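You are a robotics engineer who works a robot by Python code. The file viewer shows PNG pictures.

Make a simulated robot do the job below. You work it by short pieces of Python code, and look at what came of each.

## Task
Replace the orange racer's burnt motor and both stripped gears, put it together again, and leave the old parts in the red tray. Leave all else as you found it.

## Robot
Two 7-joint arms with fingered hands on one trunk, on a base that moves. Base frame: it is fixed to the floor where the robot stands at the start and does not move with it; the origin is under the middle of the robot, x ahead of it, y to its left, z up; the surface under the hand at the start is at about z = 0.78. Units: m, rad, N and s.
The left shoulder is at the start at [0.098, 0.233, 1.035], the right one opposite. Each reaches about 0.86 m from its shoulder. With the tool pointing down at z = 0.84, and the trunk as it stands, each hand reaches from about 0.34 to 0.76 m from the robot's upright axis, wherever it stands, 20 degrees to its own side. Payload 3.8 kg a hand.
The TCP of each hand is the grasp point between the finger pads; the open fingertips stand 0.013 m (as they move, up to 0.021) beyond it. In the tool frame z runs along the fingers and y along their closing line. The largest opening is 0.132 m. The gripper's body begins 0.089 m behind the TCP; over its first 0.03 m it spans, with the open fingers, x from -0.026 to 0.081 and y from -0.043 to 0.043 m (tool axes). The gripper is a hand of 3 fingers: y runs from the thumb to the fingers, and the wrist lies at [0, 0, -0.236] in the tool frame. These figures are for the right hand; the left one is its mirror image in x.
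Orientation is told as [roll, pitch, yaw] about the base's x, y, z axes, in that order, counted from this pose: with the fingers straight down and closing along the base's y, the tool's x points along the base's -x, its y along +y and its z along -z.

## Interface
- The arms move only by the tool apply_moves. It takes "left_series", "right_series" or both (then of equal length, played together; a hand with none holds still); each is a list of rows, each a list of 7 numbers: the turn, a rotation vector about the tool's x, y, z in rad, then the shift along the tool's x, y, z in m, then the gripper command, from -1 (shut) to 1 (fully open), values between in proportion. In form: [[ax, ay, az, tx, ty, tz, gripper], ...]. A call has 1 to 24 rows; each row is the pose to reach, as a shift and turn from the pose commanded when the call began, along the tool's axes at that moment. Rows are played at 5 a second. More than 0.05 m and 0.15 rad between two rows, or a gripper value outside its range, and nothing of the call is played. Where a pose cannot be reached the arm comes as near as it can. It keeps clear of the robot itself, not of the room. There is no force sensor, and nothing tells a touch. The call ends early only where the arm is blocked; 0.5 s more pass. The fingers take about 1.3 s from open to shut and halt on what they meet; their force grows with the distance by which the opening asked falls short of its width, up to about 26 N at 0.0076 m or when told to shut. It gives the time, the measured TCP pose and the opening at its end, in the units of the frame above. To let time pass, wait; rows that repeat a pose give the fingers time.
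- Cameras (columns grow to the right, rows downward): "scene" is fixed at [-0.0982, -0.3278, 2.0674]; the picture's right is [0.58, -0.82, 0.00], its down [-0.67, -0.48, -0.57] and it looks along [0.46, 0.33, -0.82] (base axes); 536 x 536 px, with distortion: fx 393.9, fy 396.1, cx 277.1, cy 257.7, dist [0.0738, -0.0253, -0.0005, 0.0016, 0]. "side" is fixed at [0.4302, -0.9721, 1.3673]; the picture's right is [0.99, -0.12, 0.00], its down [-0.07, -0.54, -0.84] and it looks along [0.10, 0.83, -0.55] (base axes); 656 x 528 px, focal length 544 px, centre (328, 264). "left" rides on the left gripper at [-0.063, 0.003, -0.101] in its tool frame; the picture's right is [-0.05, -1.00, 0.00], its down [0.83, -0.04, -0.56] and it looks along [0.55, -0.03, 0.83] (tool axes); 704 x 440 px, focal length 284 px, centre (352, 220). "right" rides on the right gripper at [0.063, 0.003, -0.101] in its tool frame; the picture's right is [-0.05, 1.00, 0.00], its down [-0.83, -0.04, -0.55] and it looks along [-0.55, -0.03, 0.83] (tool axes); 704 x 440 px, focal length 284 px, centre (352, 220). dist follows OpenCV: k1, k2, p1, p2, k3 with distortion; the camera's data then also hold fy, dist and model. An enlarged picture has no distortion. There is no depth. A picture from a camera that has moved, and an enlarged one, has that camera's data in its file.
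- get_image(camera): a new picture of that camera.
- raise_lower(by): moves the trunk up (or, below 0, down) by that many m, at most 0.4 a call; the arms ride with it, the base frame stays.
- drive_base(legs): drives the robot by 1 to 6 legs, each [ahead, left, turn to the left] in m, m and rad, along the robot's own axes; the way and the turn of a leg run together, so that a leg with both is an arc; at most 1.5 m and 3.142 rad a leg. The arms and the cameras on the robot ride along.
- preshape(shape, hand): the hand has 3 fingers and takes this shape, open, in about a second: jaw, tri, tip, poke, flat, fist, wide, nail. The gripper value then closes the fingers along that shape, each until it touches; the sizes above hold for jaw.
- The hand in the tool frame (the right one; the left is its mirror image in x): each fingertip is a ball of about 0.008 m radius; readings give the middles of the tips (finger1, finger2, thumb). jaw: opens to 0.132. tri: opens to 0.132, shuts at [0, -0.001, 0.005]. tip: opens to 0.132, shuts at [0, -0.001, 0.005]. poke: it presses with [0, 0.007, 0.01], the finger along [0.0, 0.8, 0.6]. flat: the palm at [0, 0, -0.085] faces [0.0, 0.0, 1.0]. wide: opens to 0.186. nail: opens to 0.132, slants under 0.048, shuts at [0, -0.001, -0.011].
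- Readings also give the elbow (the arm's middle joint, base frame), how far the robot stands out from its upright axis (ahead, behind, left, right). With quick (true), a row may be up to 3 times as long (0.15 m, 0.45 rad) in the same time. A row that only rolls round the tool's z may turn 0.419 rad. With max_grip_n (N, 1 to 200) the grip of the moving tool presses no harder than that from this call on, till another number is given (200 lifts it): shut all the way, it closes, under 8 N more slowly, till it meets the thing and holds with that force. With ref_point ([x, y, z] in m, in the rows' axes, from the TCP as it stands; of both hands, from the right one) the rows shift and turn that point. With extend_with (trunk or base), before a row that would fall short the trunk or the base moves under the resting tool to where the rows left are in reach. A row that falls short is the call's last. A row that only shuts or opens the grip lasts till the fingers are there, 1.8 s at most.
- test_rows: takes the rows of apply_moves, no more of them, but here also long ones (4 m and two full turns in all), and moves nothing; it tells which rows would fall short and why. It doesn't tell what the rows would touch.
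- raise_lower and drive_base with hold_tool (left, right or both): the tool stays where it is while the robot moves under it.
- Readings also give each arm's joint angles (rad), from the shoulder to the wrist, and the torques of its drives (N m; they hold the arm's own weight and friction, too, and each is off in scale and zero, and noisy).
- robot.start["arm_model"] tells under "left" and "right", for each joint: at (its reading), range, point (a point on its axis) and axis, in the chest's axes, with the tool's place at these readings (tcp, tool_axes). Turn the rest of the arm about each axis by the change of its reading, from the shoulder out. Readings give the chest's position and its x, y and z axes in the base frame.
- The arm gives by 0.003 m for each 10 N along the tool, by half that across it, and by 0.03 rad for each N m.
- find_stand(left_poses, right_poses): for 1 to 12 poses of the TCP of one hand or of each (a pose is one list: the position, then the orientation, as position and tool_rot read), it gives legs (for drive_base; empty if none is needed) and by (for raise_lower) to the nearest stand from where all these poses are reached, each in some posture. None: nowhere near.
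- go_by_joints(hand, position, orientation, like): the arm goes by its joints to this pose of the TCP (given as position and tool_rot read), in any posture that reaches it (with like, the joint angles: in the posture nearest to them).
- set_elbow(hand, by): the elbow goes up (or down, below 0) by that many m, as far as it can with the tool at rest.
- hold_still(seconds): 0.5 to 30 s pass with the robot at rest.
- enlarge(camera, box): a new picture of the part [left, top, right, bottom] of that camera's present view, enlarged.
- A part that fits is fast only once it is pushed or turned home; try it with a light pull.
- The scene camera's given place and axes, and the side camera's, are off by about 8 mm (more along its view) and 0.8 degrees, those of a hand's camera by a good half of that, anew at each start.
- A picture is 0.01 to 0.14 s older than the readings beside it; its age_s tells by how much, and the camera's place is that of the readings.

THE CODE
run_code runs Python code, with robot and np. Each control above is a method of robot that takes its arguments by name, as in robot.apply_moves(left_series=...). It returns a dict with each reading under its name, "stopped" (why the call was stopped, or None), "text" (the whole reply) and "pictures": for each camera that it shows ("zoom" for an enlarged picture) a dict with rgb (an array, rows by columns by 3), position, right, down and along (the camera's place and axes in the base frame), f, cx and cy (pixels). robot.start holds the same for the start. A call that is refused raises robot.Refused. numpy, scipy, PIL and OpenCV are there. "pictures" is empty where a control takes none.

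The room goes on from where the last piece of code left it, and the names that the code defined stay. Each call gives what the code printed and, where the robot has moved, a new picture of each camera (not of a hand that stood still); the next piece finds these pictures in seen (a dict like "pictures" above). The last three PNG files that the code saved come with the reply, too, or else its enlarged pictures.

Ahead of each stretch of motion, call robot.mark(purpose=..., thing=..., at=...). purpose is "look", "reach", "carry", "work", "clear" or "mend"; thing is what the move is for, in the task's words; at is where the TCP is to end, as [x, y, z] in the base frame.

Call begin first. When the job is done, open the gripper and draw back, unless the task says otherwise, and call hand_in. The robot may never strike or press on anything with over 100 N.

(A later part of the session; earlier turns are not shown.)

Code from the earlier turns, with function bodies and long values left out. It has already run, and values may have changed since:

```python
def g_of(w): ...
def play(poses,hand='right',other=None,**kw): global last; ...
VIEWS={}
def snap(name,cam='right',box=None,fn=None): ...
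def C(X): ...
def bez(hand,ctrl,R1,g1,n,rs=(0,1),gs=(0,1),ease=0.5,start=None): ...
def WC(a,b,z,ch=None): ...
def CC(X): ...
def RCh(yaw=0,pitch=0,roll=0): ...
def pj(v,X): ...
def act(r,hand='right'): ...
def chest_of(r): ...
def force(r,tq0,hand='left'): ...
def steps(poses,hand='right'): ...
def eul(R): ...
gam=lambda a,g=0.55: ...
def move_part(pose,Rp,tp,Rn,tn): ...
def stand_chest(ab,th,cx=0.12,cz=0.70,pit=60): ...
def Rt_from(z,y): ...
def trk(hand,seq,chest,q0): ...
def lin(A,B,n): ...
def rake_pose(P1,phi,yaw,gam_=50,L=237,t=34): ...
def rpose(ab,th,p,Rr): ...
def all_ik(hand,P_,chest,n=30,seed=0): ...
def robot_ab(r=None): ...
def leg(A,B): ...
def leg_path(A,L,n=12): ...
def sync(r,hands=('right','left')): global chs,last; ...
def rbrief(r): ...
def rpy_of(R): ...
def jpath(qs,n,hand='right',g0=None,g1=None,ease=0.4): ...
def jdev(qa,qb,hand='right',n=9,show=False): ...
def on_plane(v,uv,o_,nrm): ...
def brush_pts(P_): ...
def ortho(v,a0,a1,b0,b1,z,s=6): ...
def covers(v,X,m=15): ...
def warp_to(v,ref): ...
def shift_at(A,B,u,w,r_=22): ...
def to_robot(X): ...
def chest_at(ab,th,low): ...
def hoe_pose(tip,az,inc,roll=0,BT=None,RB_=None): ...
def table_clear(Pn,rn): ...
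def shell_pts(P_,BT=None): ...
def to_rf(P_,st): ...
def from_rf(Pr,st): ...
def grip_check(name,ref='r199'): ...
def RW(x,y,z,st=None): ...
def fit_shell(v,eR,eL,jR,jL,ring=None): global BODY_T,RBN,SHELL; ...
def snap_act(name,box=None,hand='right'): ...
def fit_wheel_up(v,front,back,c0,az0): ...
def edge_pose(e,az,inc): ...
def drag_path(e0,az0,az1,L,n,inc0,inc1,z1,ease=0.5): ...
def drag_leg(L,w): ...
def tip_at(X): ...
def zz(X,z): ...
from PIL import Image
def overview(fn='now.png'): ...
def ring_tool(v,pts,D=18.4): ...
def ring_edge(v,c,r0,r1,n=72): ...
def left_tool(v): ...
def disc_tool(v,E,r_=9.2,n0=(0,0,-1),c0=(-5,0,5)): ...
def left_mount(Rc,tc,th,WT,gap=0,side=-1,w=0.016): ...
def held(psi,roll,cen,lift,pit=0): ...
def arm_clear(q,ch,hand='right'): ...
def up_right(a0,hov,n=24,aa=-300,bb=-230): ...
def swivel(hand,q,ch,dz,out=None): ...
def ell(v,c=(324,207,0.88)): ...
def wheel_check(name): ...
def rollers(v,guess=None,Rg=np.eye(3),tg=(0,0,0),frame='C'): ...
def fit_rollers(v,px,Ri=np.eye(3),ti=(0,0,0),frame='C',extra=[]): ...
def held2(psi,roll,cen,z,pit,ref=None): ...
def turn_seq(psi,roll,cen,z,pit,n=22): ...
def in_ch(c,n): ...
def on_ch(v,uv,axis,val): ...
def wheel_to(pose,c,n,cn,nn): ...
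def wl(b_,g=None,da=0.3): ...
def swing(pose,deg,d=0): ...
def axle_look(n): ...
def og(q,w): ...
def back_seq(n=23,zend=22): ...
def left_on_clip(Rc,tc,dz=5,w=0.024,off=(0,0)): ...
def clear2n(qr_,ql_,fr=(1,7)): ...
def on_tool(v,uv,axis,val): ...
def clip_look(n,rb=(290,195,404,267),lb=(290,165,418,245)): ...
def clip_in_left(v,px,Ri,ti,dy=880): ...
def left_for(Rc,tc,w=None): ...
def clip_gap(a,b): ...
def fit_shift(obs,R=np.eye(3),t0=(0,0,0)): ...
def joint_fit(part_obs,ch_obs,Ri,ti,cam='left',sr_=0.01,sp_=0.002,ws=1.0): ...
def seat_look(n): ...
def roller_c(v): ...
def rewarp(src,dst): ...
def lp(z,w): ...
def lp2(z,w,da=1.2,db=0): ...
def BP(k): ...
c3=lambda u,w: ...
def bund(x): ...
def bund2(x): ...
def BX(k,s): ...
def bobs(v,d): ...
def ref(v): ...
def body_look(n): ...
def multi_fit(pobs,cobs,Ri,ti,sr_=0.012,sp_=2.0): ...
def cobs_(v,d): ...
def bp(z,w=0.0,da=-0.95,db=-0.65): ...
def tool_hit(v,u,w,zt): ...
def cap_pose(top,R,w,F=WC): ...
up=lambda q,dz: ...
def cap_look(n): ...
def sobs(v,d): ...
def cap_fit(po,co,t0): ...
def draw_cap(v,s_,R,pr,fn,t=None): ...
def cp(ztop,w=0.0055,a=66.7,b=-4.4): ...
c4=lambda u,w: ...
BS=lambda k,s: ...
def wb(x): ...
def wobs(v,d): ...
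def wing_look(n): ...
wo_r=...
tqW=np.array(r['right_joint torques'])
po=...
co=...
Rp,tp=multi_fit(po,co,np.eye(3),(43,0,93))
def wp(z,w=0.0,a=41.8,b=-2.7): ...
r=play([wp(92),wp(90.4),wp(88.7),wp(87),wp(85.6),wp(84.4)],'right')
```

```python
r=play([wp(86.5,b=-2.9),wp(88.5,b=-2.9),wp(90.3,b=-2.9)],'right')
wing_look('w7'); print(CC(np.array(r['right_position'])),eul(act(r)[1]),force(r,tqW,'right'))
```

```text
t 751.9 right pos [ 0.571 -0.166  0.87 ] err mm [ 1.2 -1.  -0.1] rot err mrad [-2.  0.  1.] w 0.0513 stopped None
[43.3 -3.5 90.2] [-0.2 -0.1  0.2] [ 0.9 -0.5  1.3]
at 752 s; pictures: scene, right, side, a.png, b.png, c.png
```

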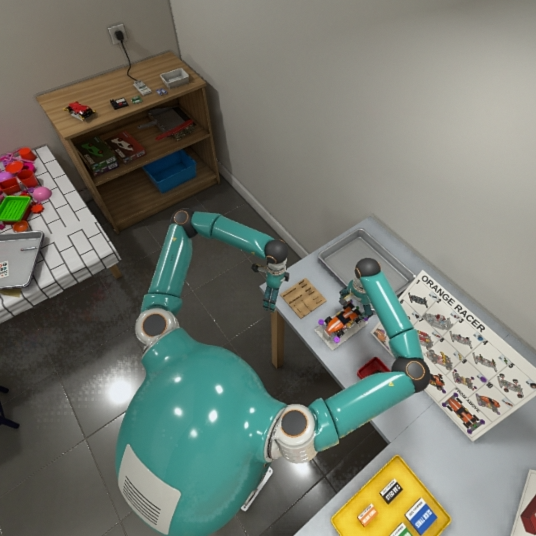

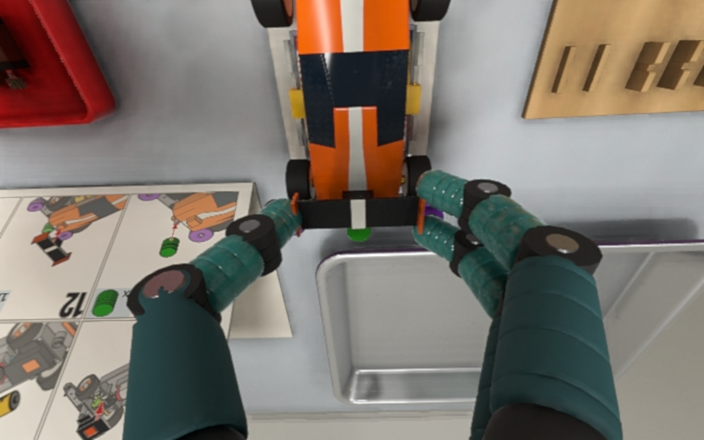

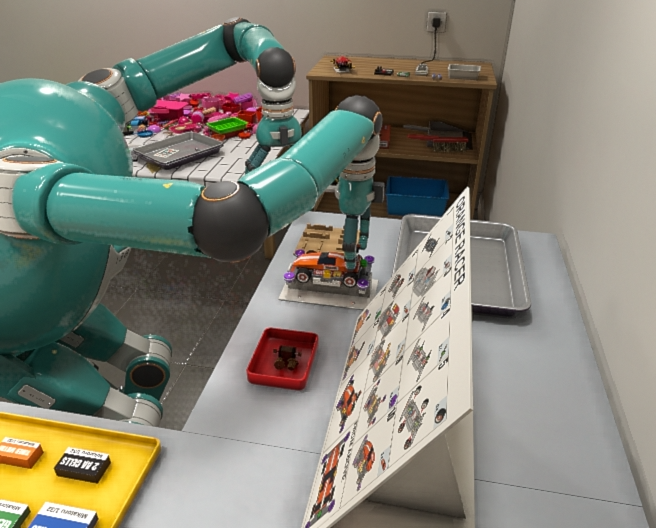

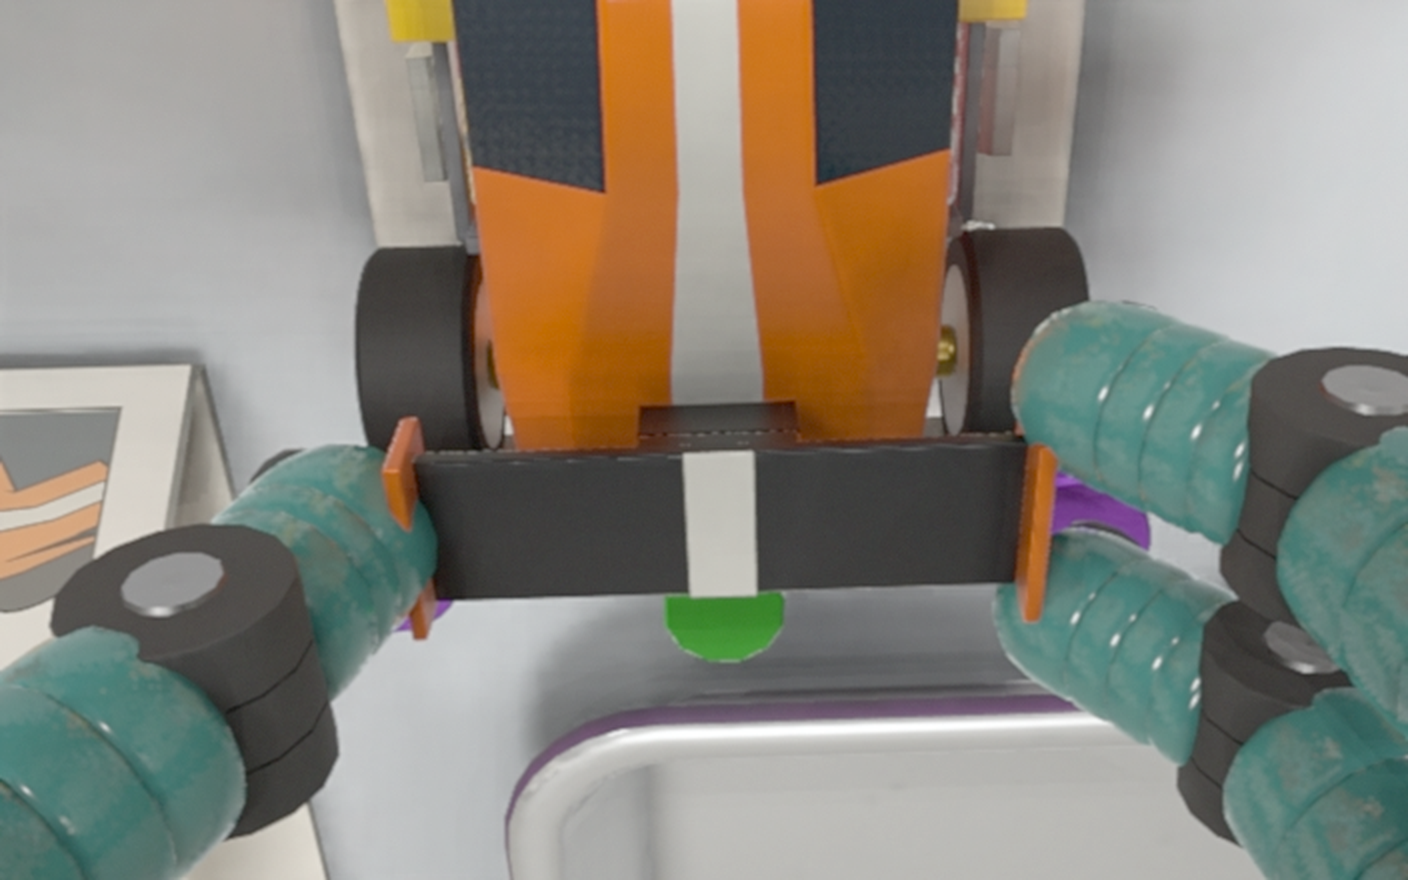

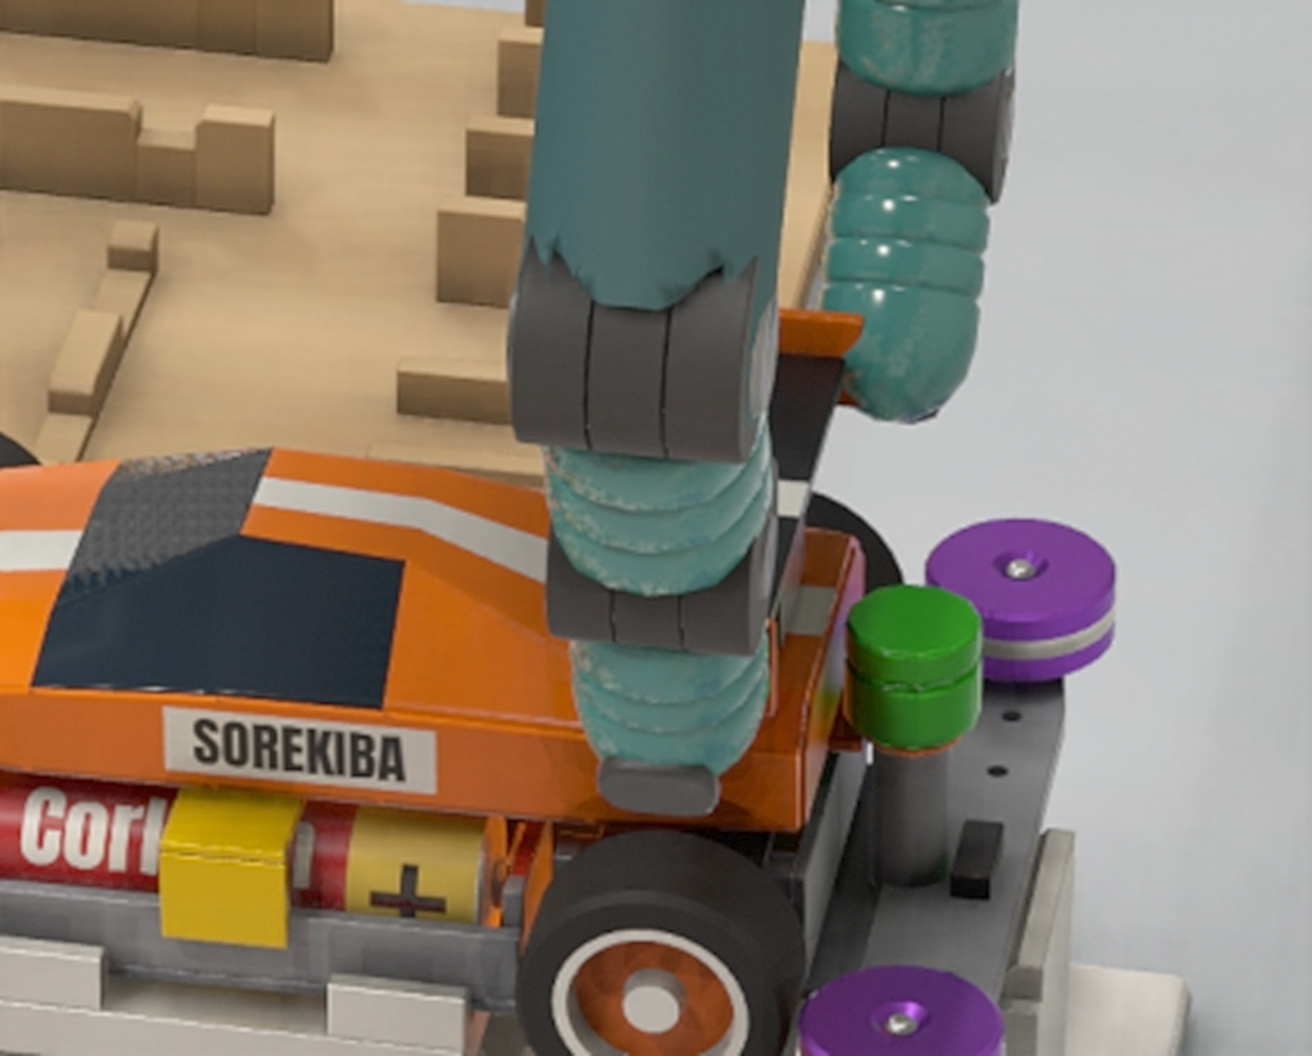

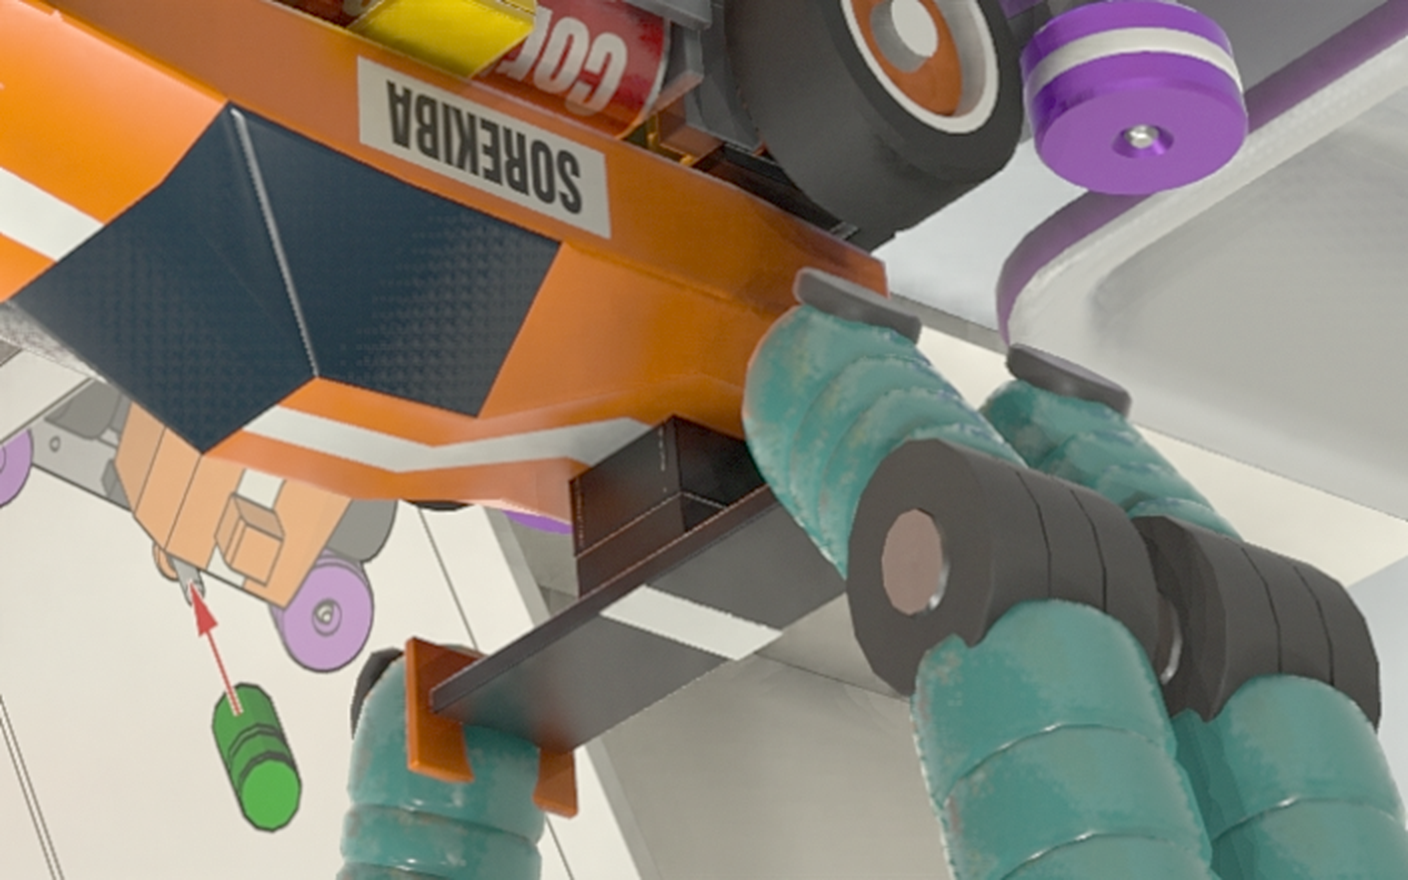

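```python
rel=[wp(88.3,a=42.0,b=-2.4),wp(86.4,a=42.1,b=-2.1),wp(86.4,0.074,a=42.1,b=-2.1)]
END=(WC(-70,-130,190),RCh(10,-10,0),1.0)
robot.mark(purpose='clear',thing='rear wing',at=[float(x) for x in END[0]])
r=play(rel,'right'); print(r['right_grip_width'],CC(np.array(r['right_position'])))
seq=[wp(93,0.076,a=42.1,b=-2.1),wp(106,0.078,a=42.1,b=-2.1)]
seq+=bez('right',[WC(40,-4,160),WC(-10,-60,190),END[0]],END[1],1.0,12,rs=(0.25,1),gs=(0.1,0.7),start=seq[-1],ease=0.5)
print(steps(seq),trk('right',seq,chest_of(r),r['right_joint angles']))
if r['right_grip_width']>0.068:
    r=play(seq,'right'); rbrief(r)
    snap('sfin','side',[280,222,380,302])
    A=Image.fromarray(rewarp('s2a','sfin')); B=Image.fromarray(VIEWS['sfin']['rgb'])
    gam(np.array(B),0.7).resize((1312,1056),Image.LANCZOS).save('a.png'); gam(np.array(A),0.7).resize((1312,1056),Image.LANCZOS).save('b.png')
```

```text
t 753.4 right pos [ 0.571 -0.166  0.866] err mm [ 0.7 -1.2 -0.2] rot err mrad [-4.  1.  1.] w 0.0738 stopped None
0.0738 [43.1 -3.1 86.2]
(np.float64(0.021386606409130017), np.float64(0.027660217915143056)) (array([ 2.189,  1.595, -1.111,  2.221,  1.885, -1.734, -0.274]), 0.24, 0.0, array([-385., -210.,  259.]), array([-157., -418.,  356.]), array([-111., -130.,  423.]))
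t 756.7 right pos [ 0.427 -0.253  0.969] err mm [ 2.1  0.2 -1.3] rot err mrad [4. 1. 7.] w 0.1317 stopped None
t 756.7 stopped None robot [-551.7  -14.8   17.5] out [0.529, 0.283, 0.429, 0.564] trunk [-0.329, 0.152] chest [0.0537, -0.0011, 1.0279] [ 0.859  0.001 -0.511]
  right [ -67.9 -128.8  188.7] elbow [-150.3 -414.5  339.3] q [2.086, 1.576, -0.969, 2.211, 1.885, -1.784, -0.269] w 0.1317
  left [-140.7  194.4  115.7] elbow [-300.1  449.2  348.6] q [2.267, 1.033, -1.37, 1.951, -1.285, 1.557, 1.669] w 0.11
at 757 s; pictures: scene, right, side, a.png, b.png
```

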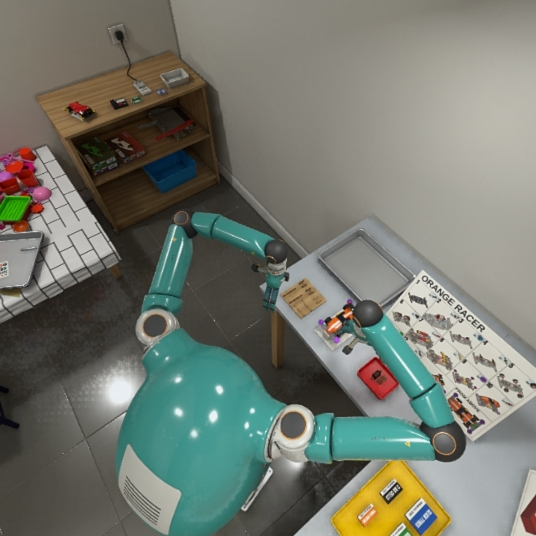

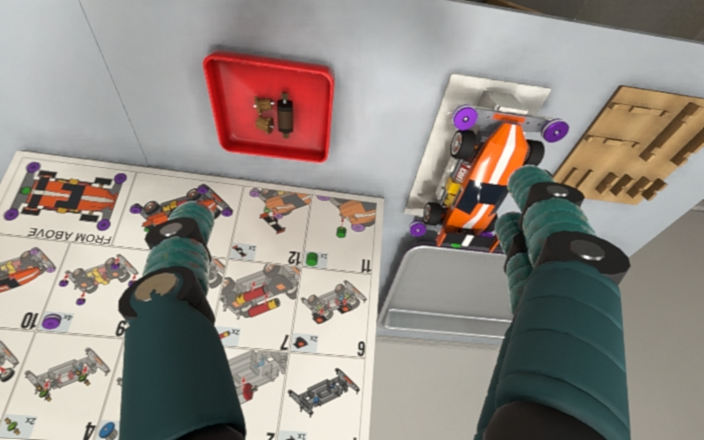

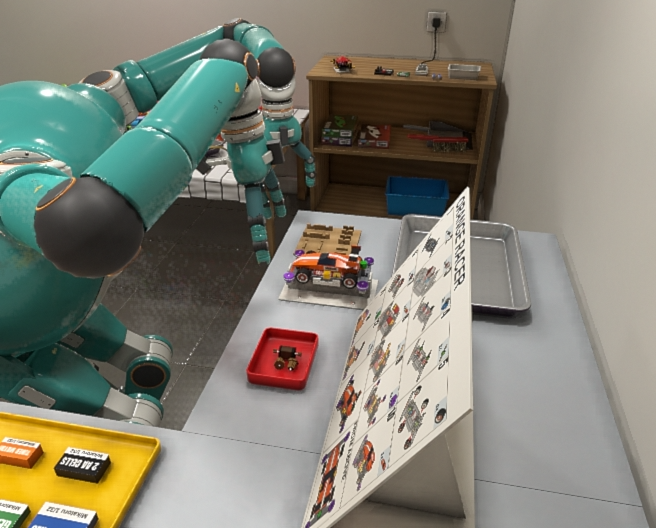

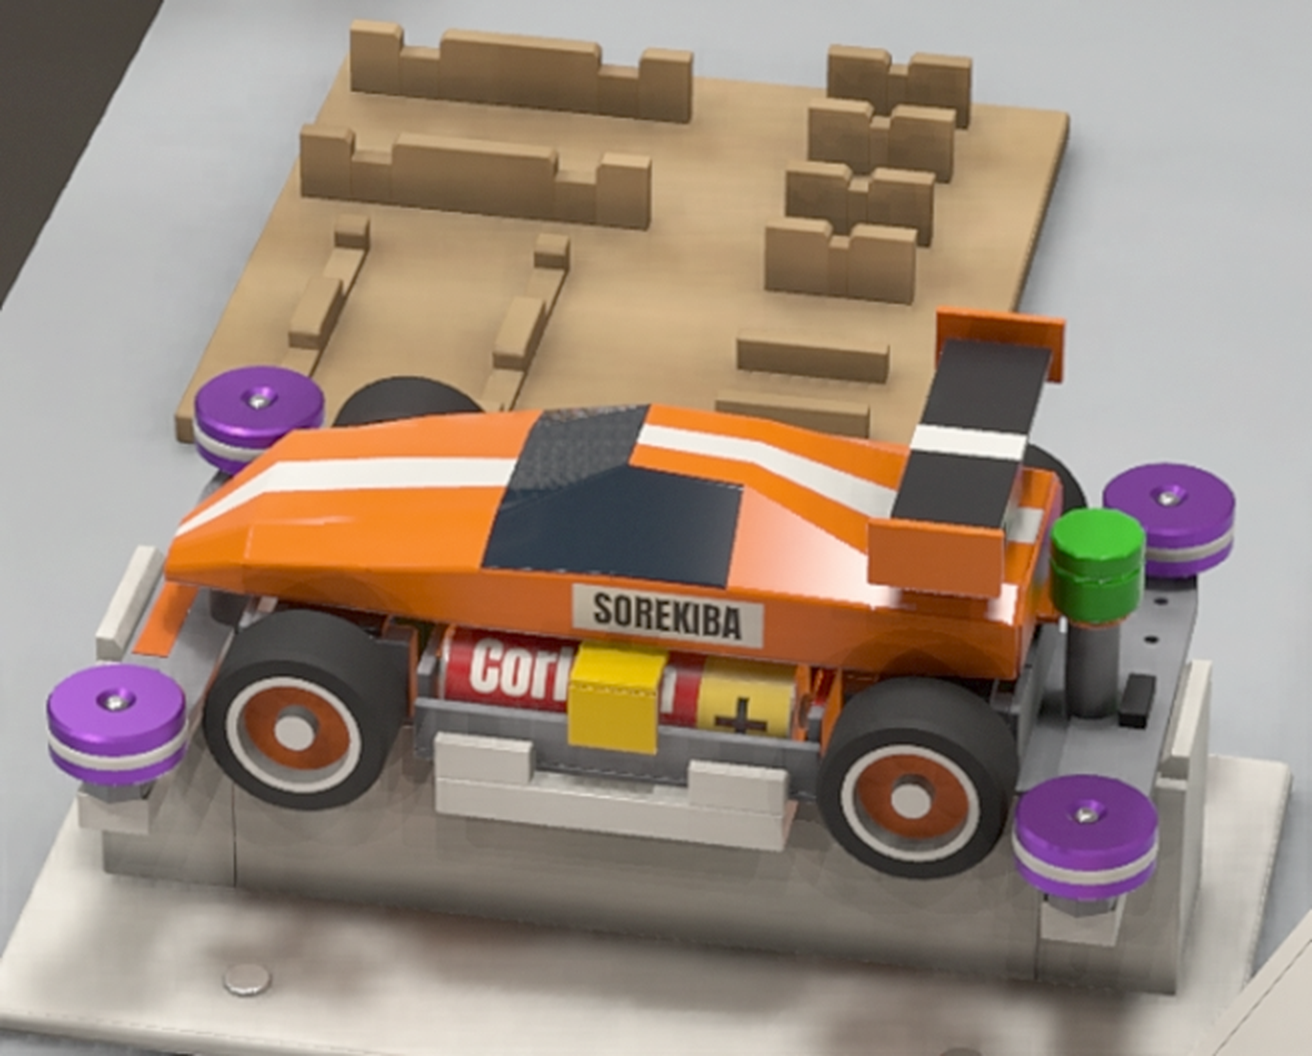

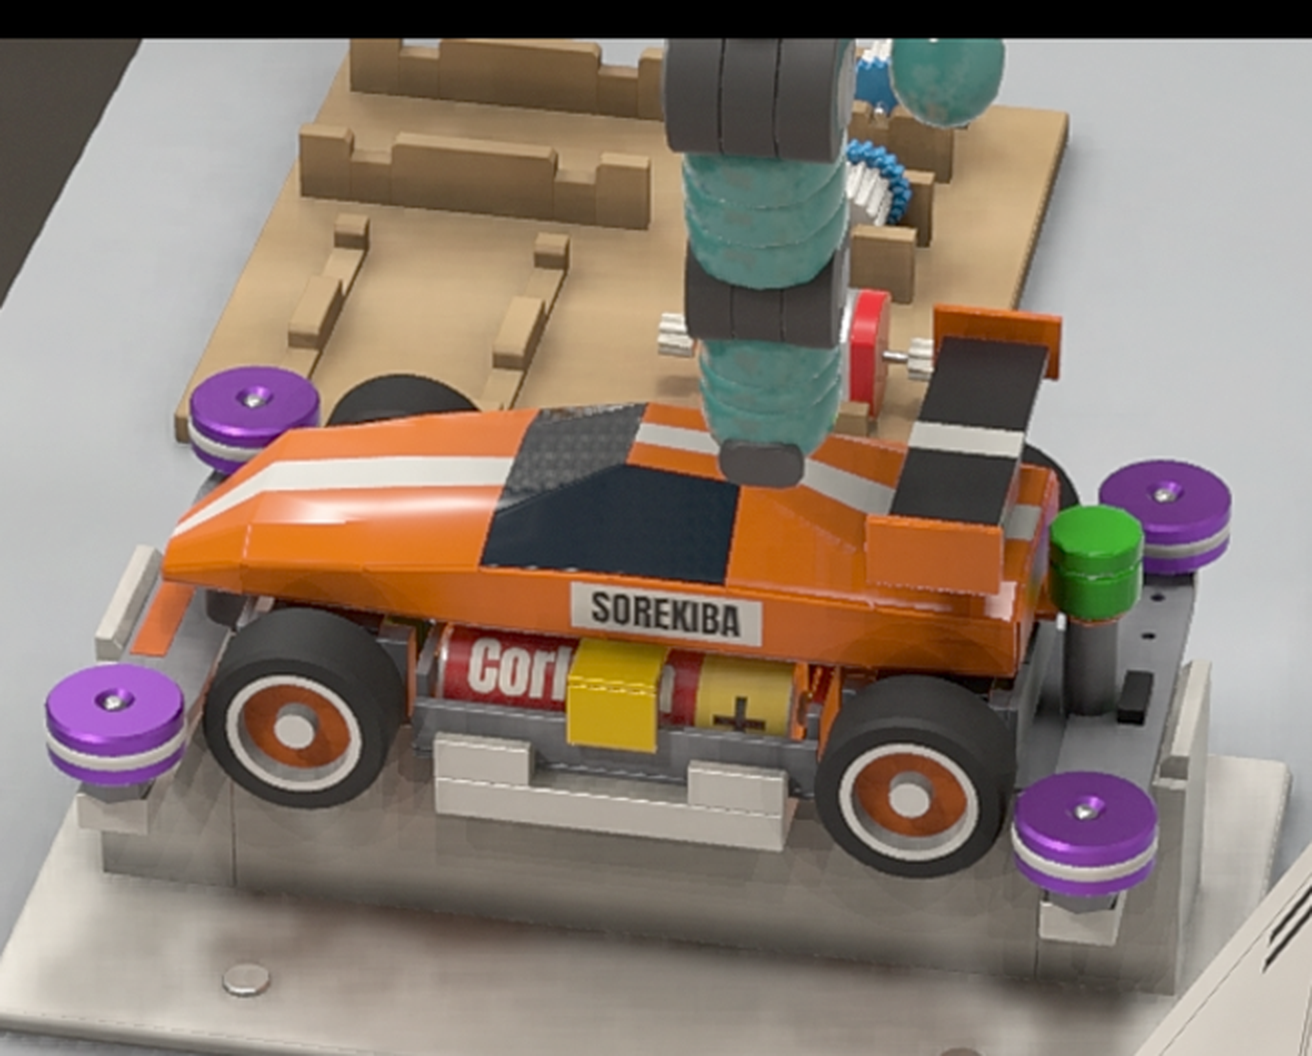

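```python
snap('rtray','right',[185,45,377,165])
(u,w),_=pj('lpk',WC(0,0,55)); w=min(w,378); snap('lfin','left',[u-96,w-60,u+96,w+60])
S=Image.new('RGB',(1408,440)); S.paste(gam(VIEWS['rtray']['rgb'],0.8),(0,0)); S.paste(gam(VIEWS['lfin']['rgb'],0.7).rotate(180),(704,0)); S.save('a.png')
st=robot.start['pictures']
sc=robot.get_image(camera='scene')['pictures']['scene']['rgb']; sd=robot.get_image(camera='side')['pictures']['side']['rgb']
S=Image.new('RGB',(1072,536)); S.paste(Image.fromarray(st['scene']['rgb']),(0,0)); S.paste(Image.fromarray(sc),(536,0)); S.resize((1876,938),Image.LANCZOS).save('b.png')
S=Image.new('RGB',(1312,528)); S.paste(Image.fromarray(st['side']['rgb']),(0,0)); S.paste(Image.fromarray(sd),(656,0)); S.resize((1968,792),Image.LANCZOS).save('c.png')
```

```text
at 757 s; pictures: a.png, b.png, c.png
```

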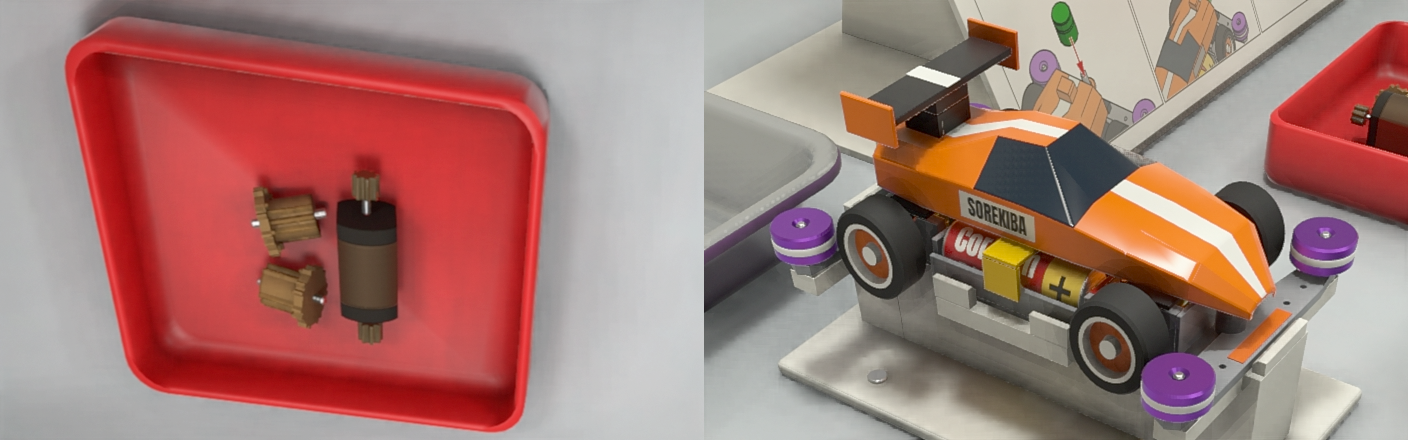

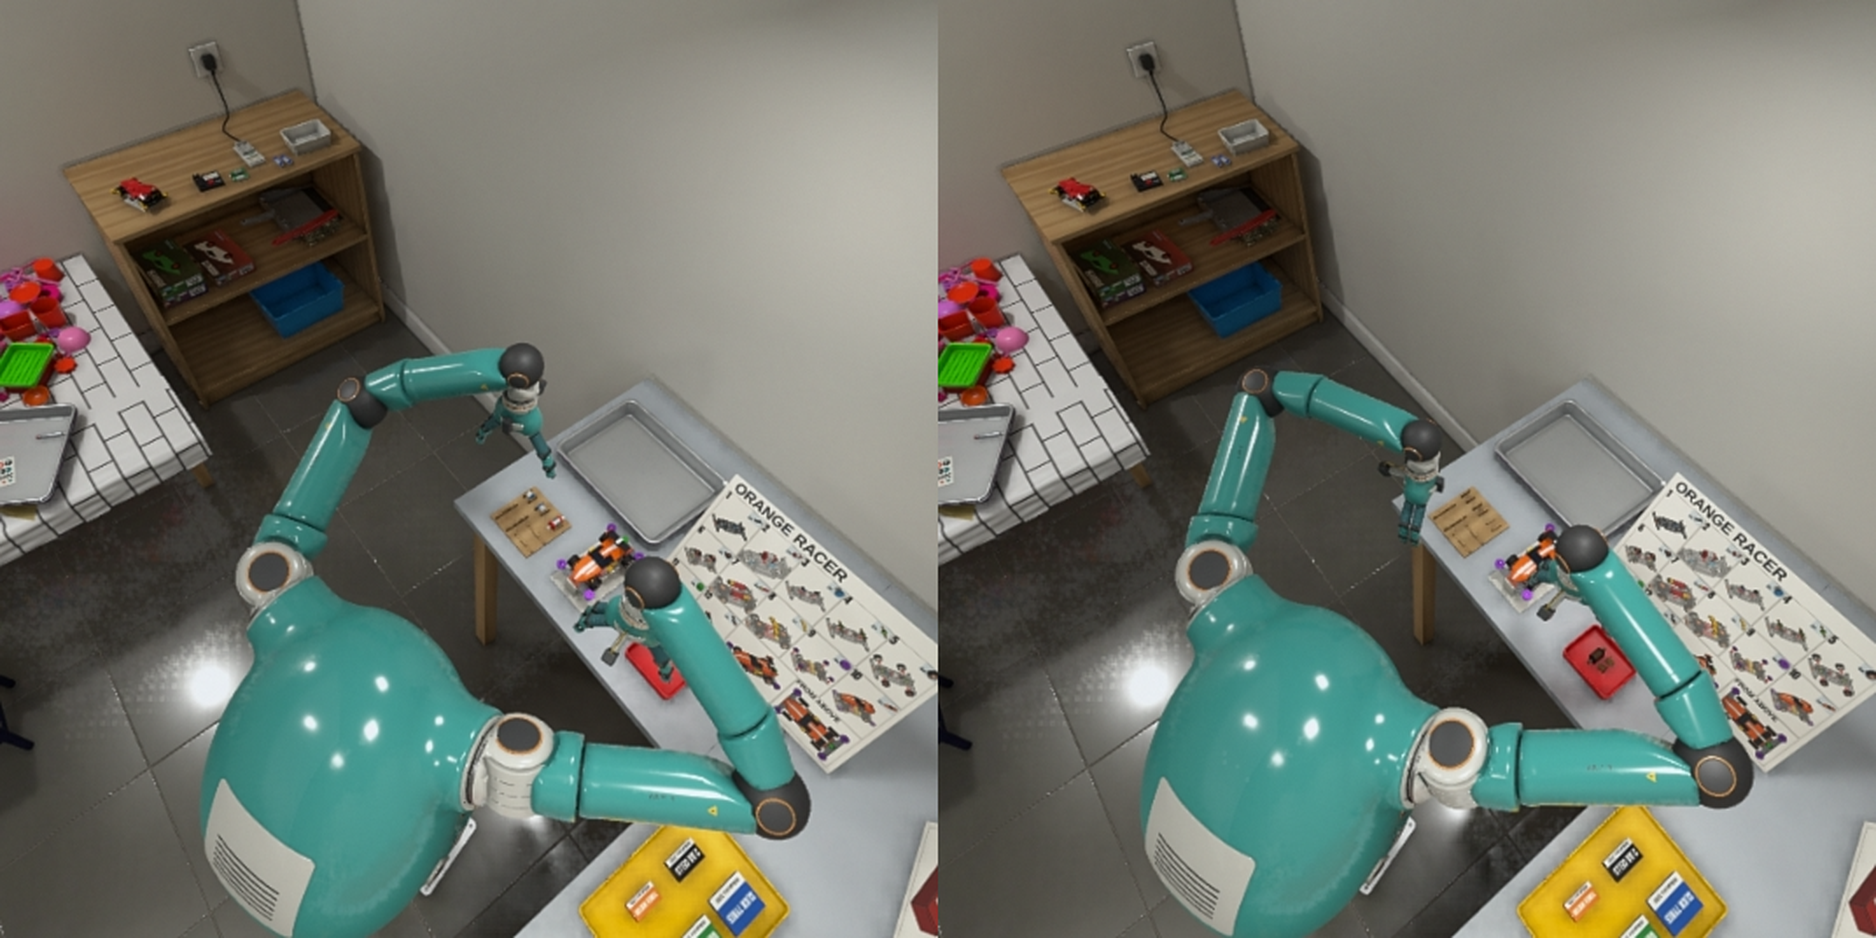

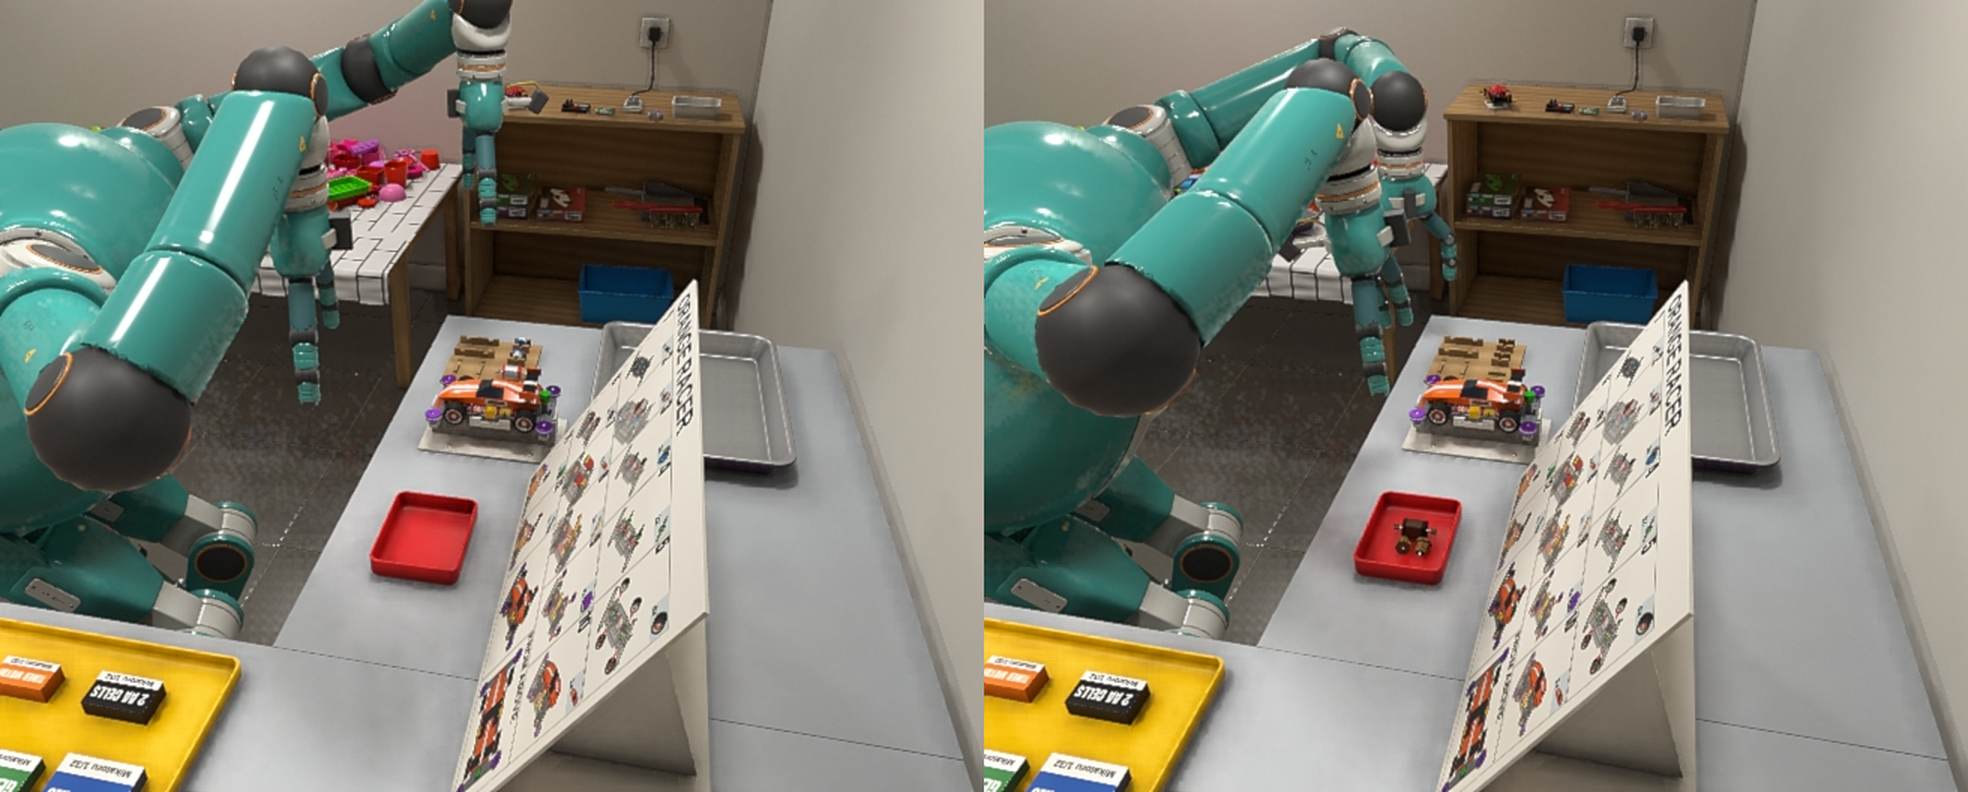

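Request:
hand_in()

```text
Handed in.
```

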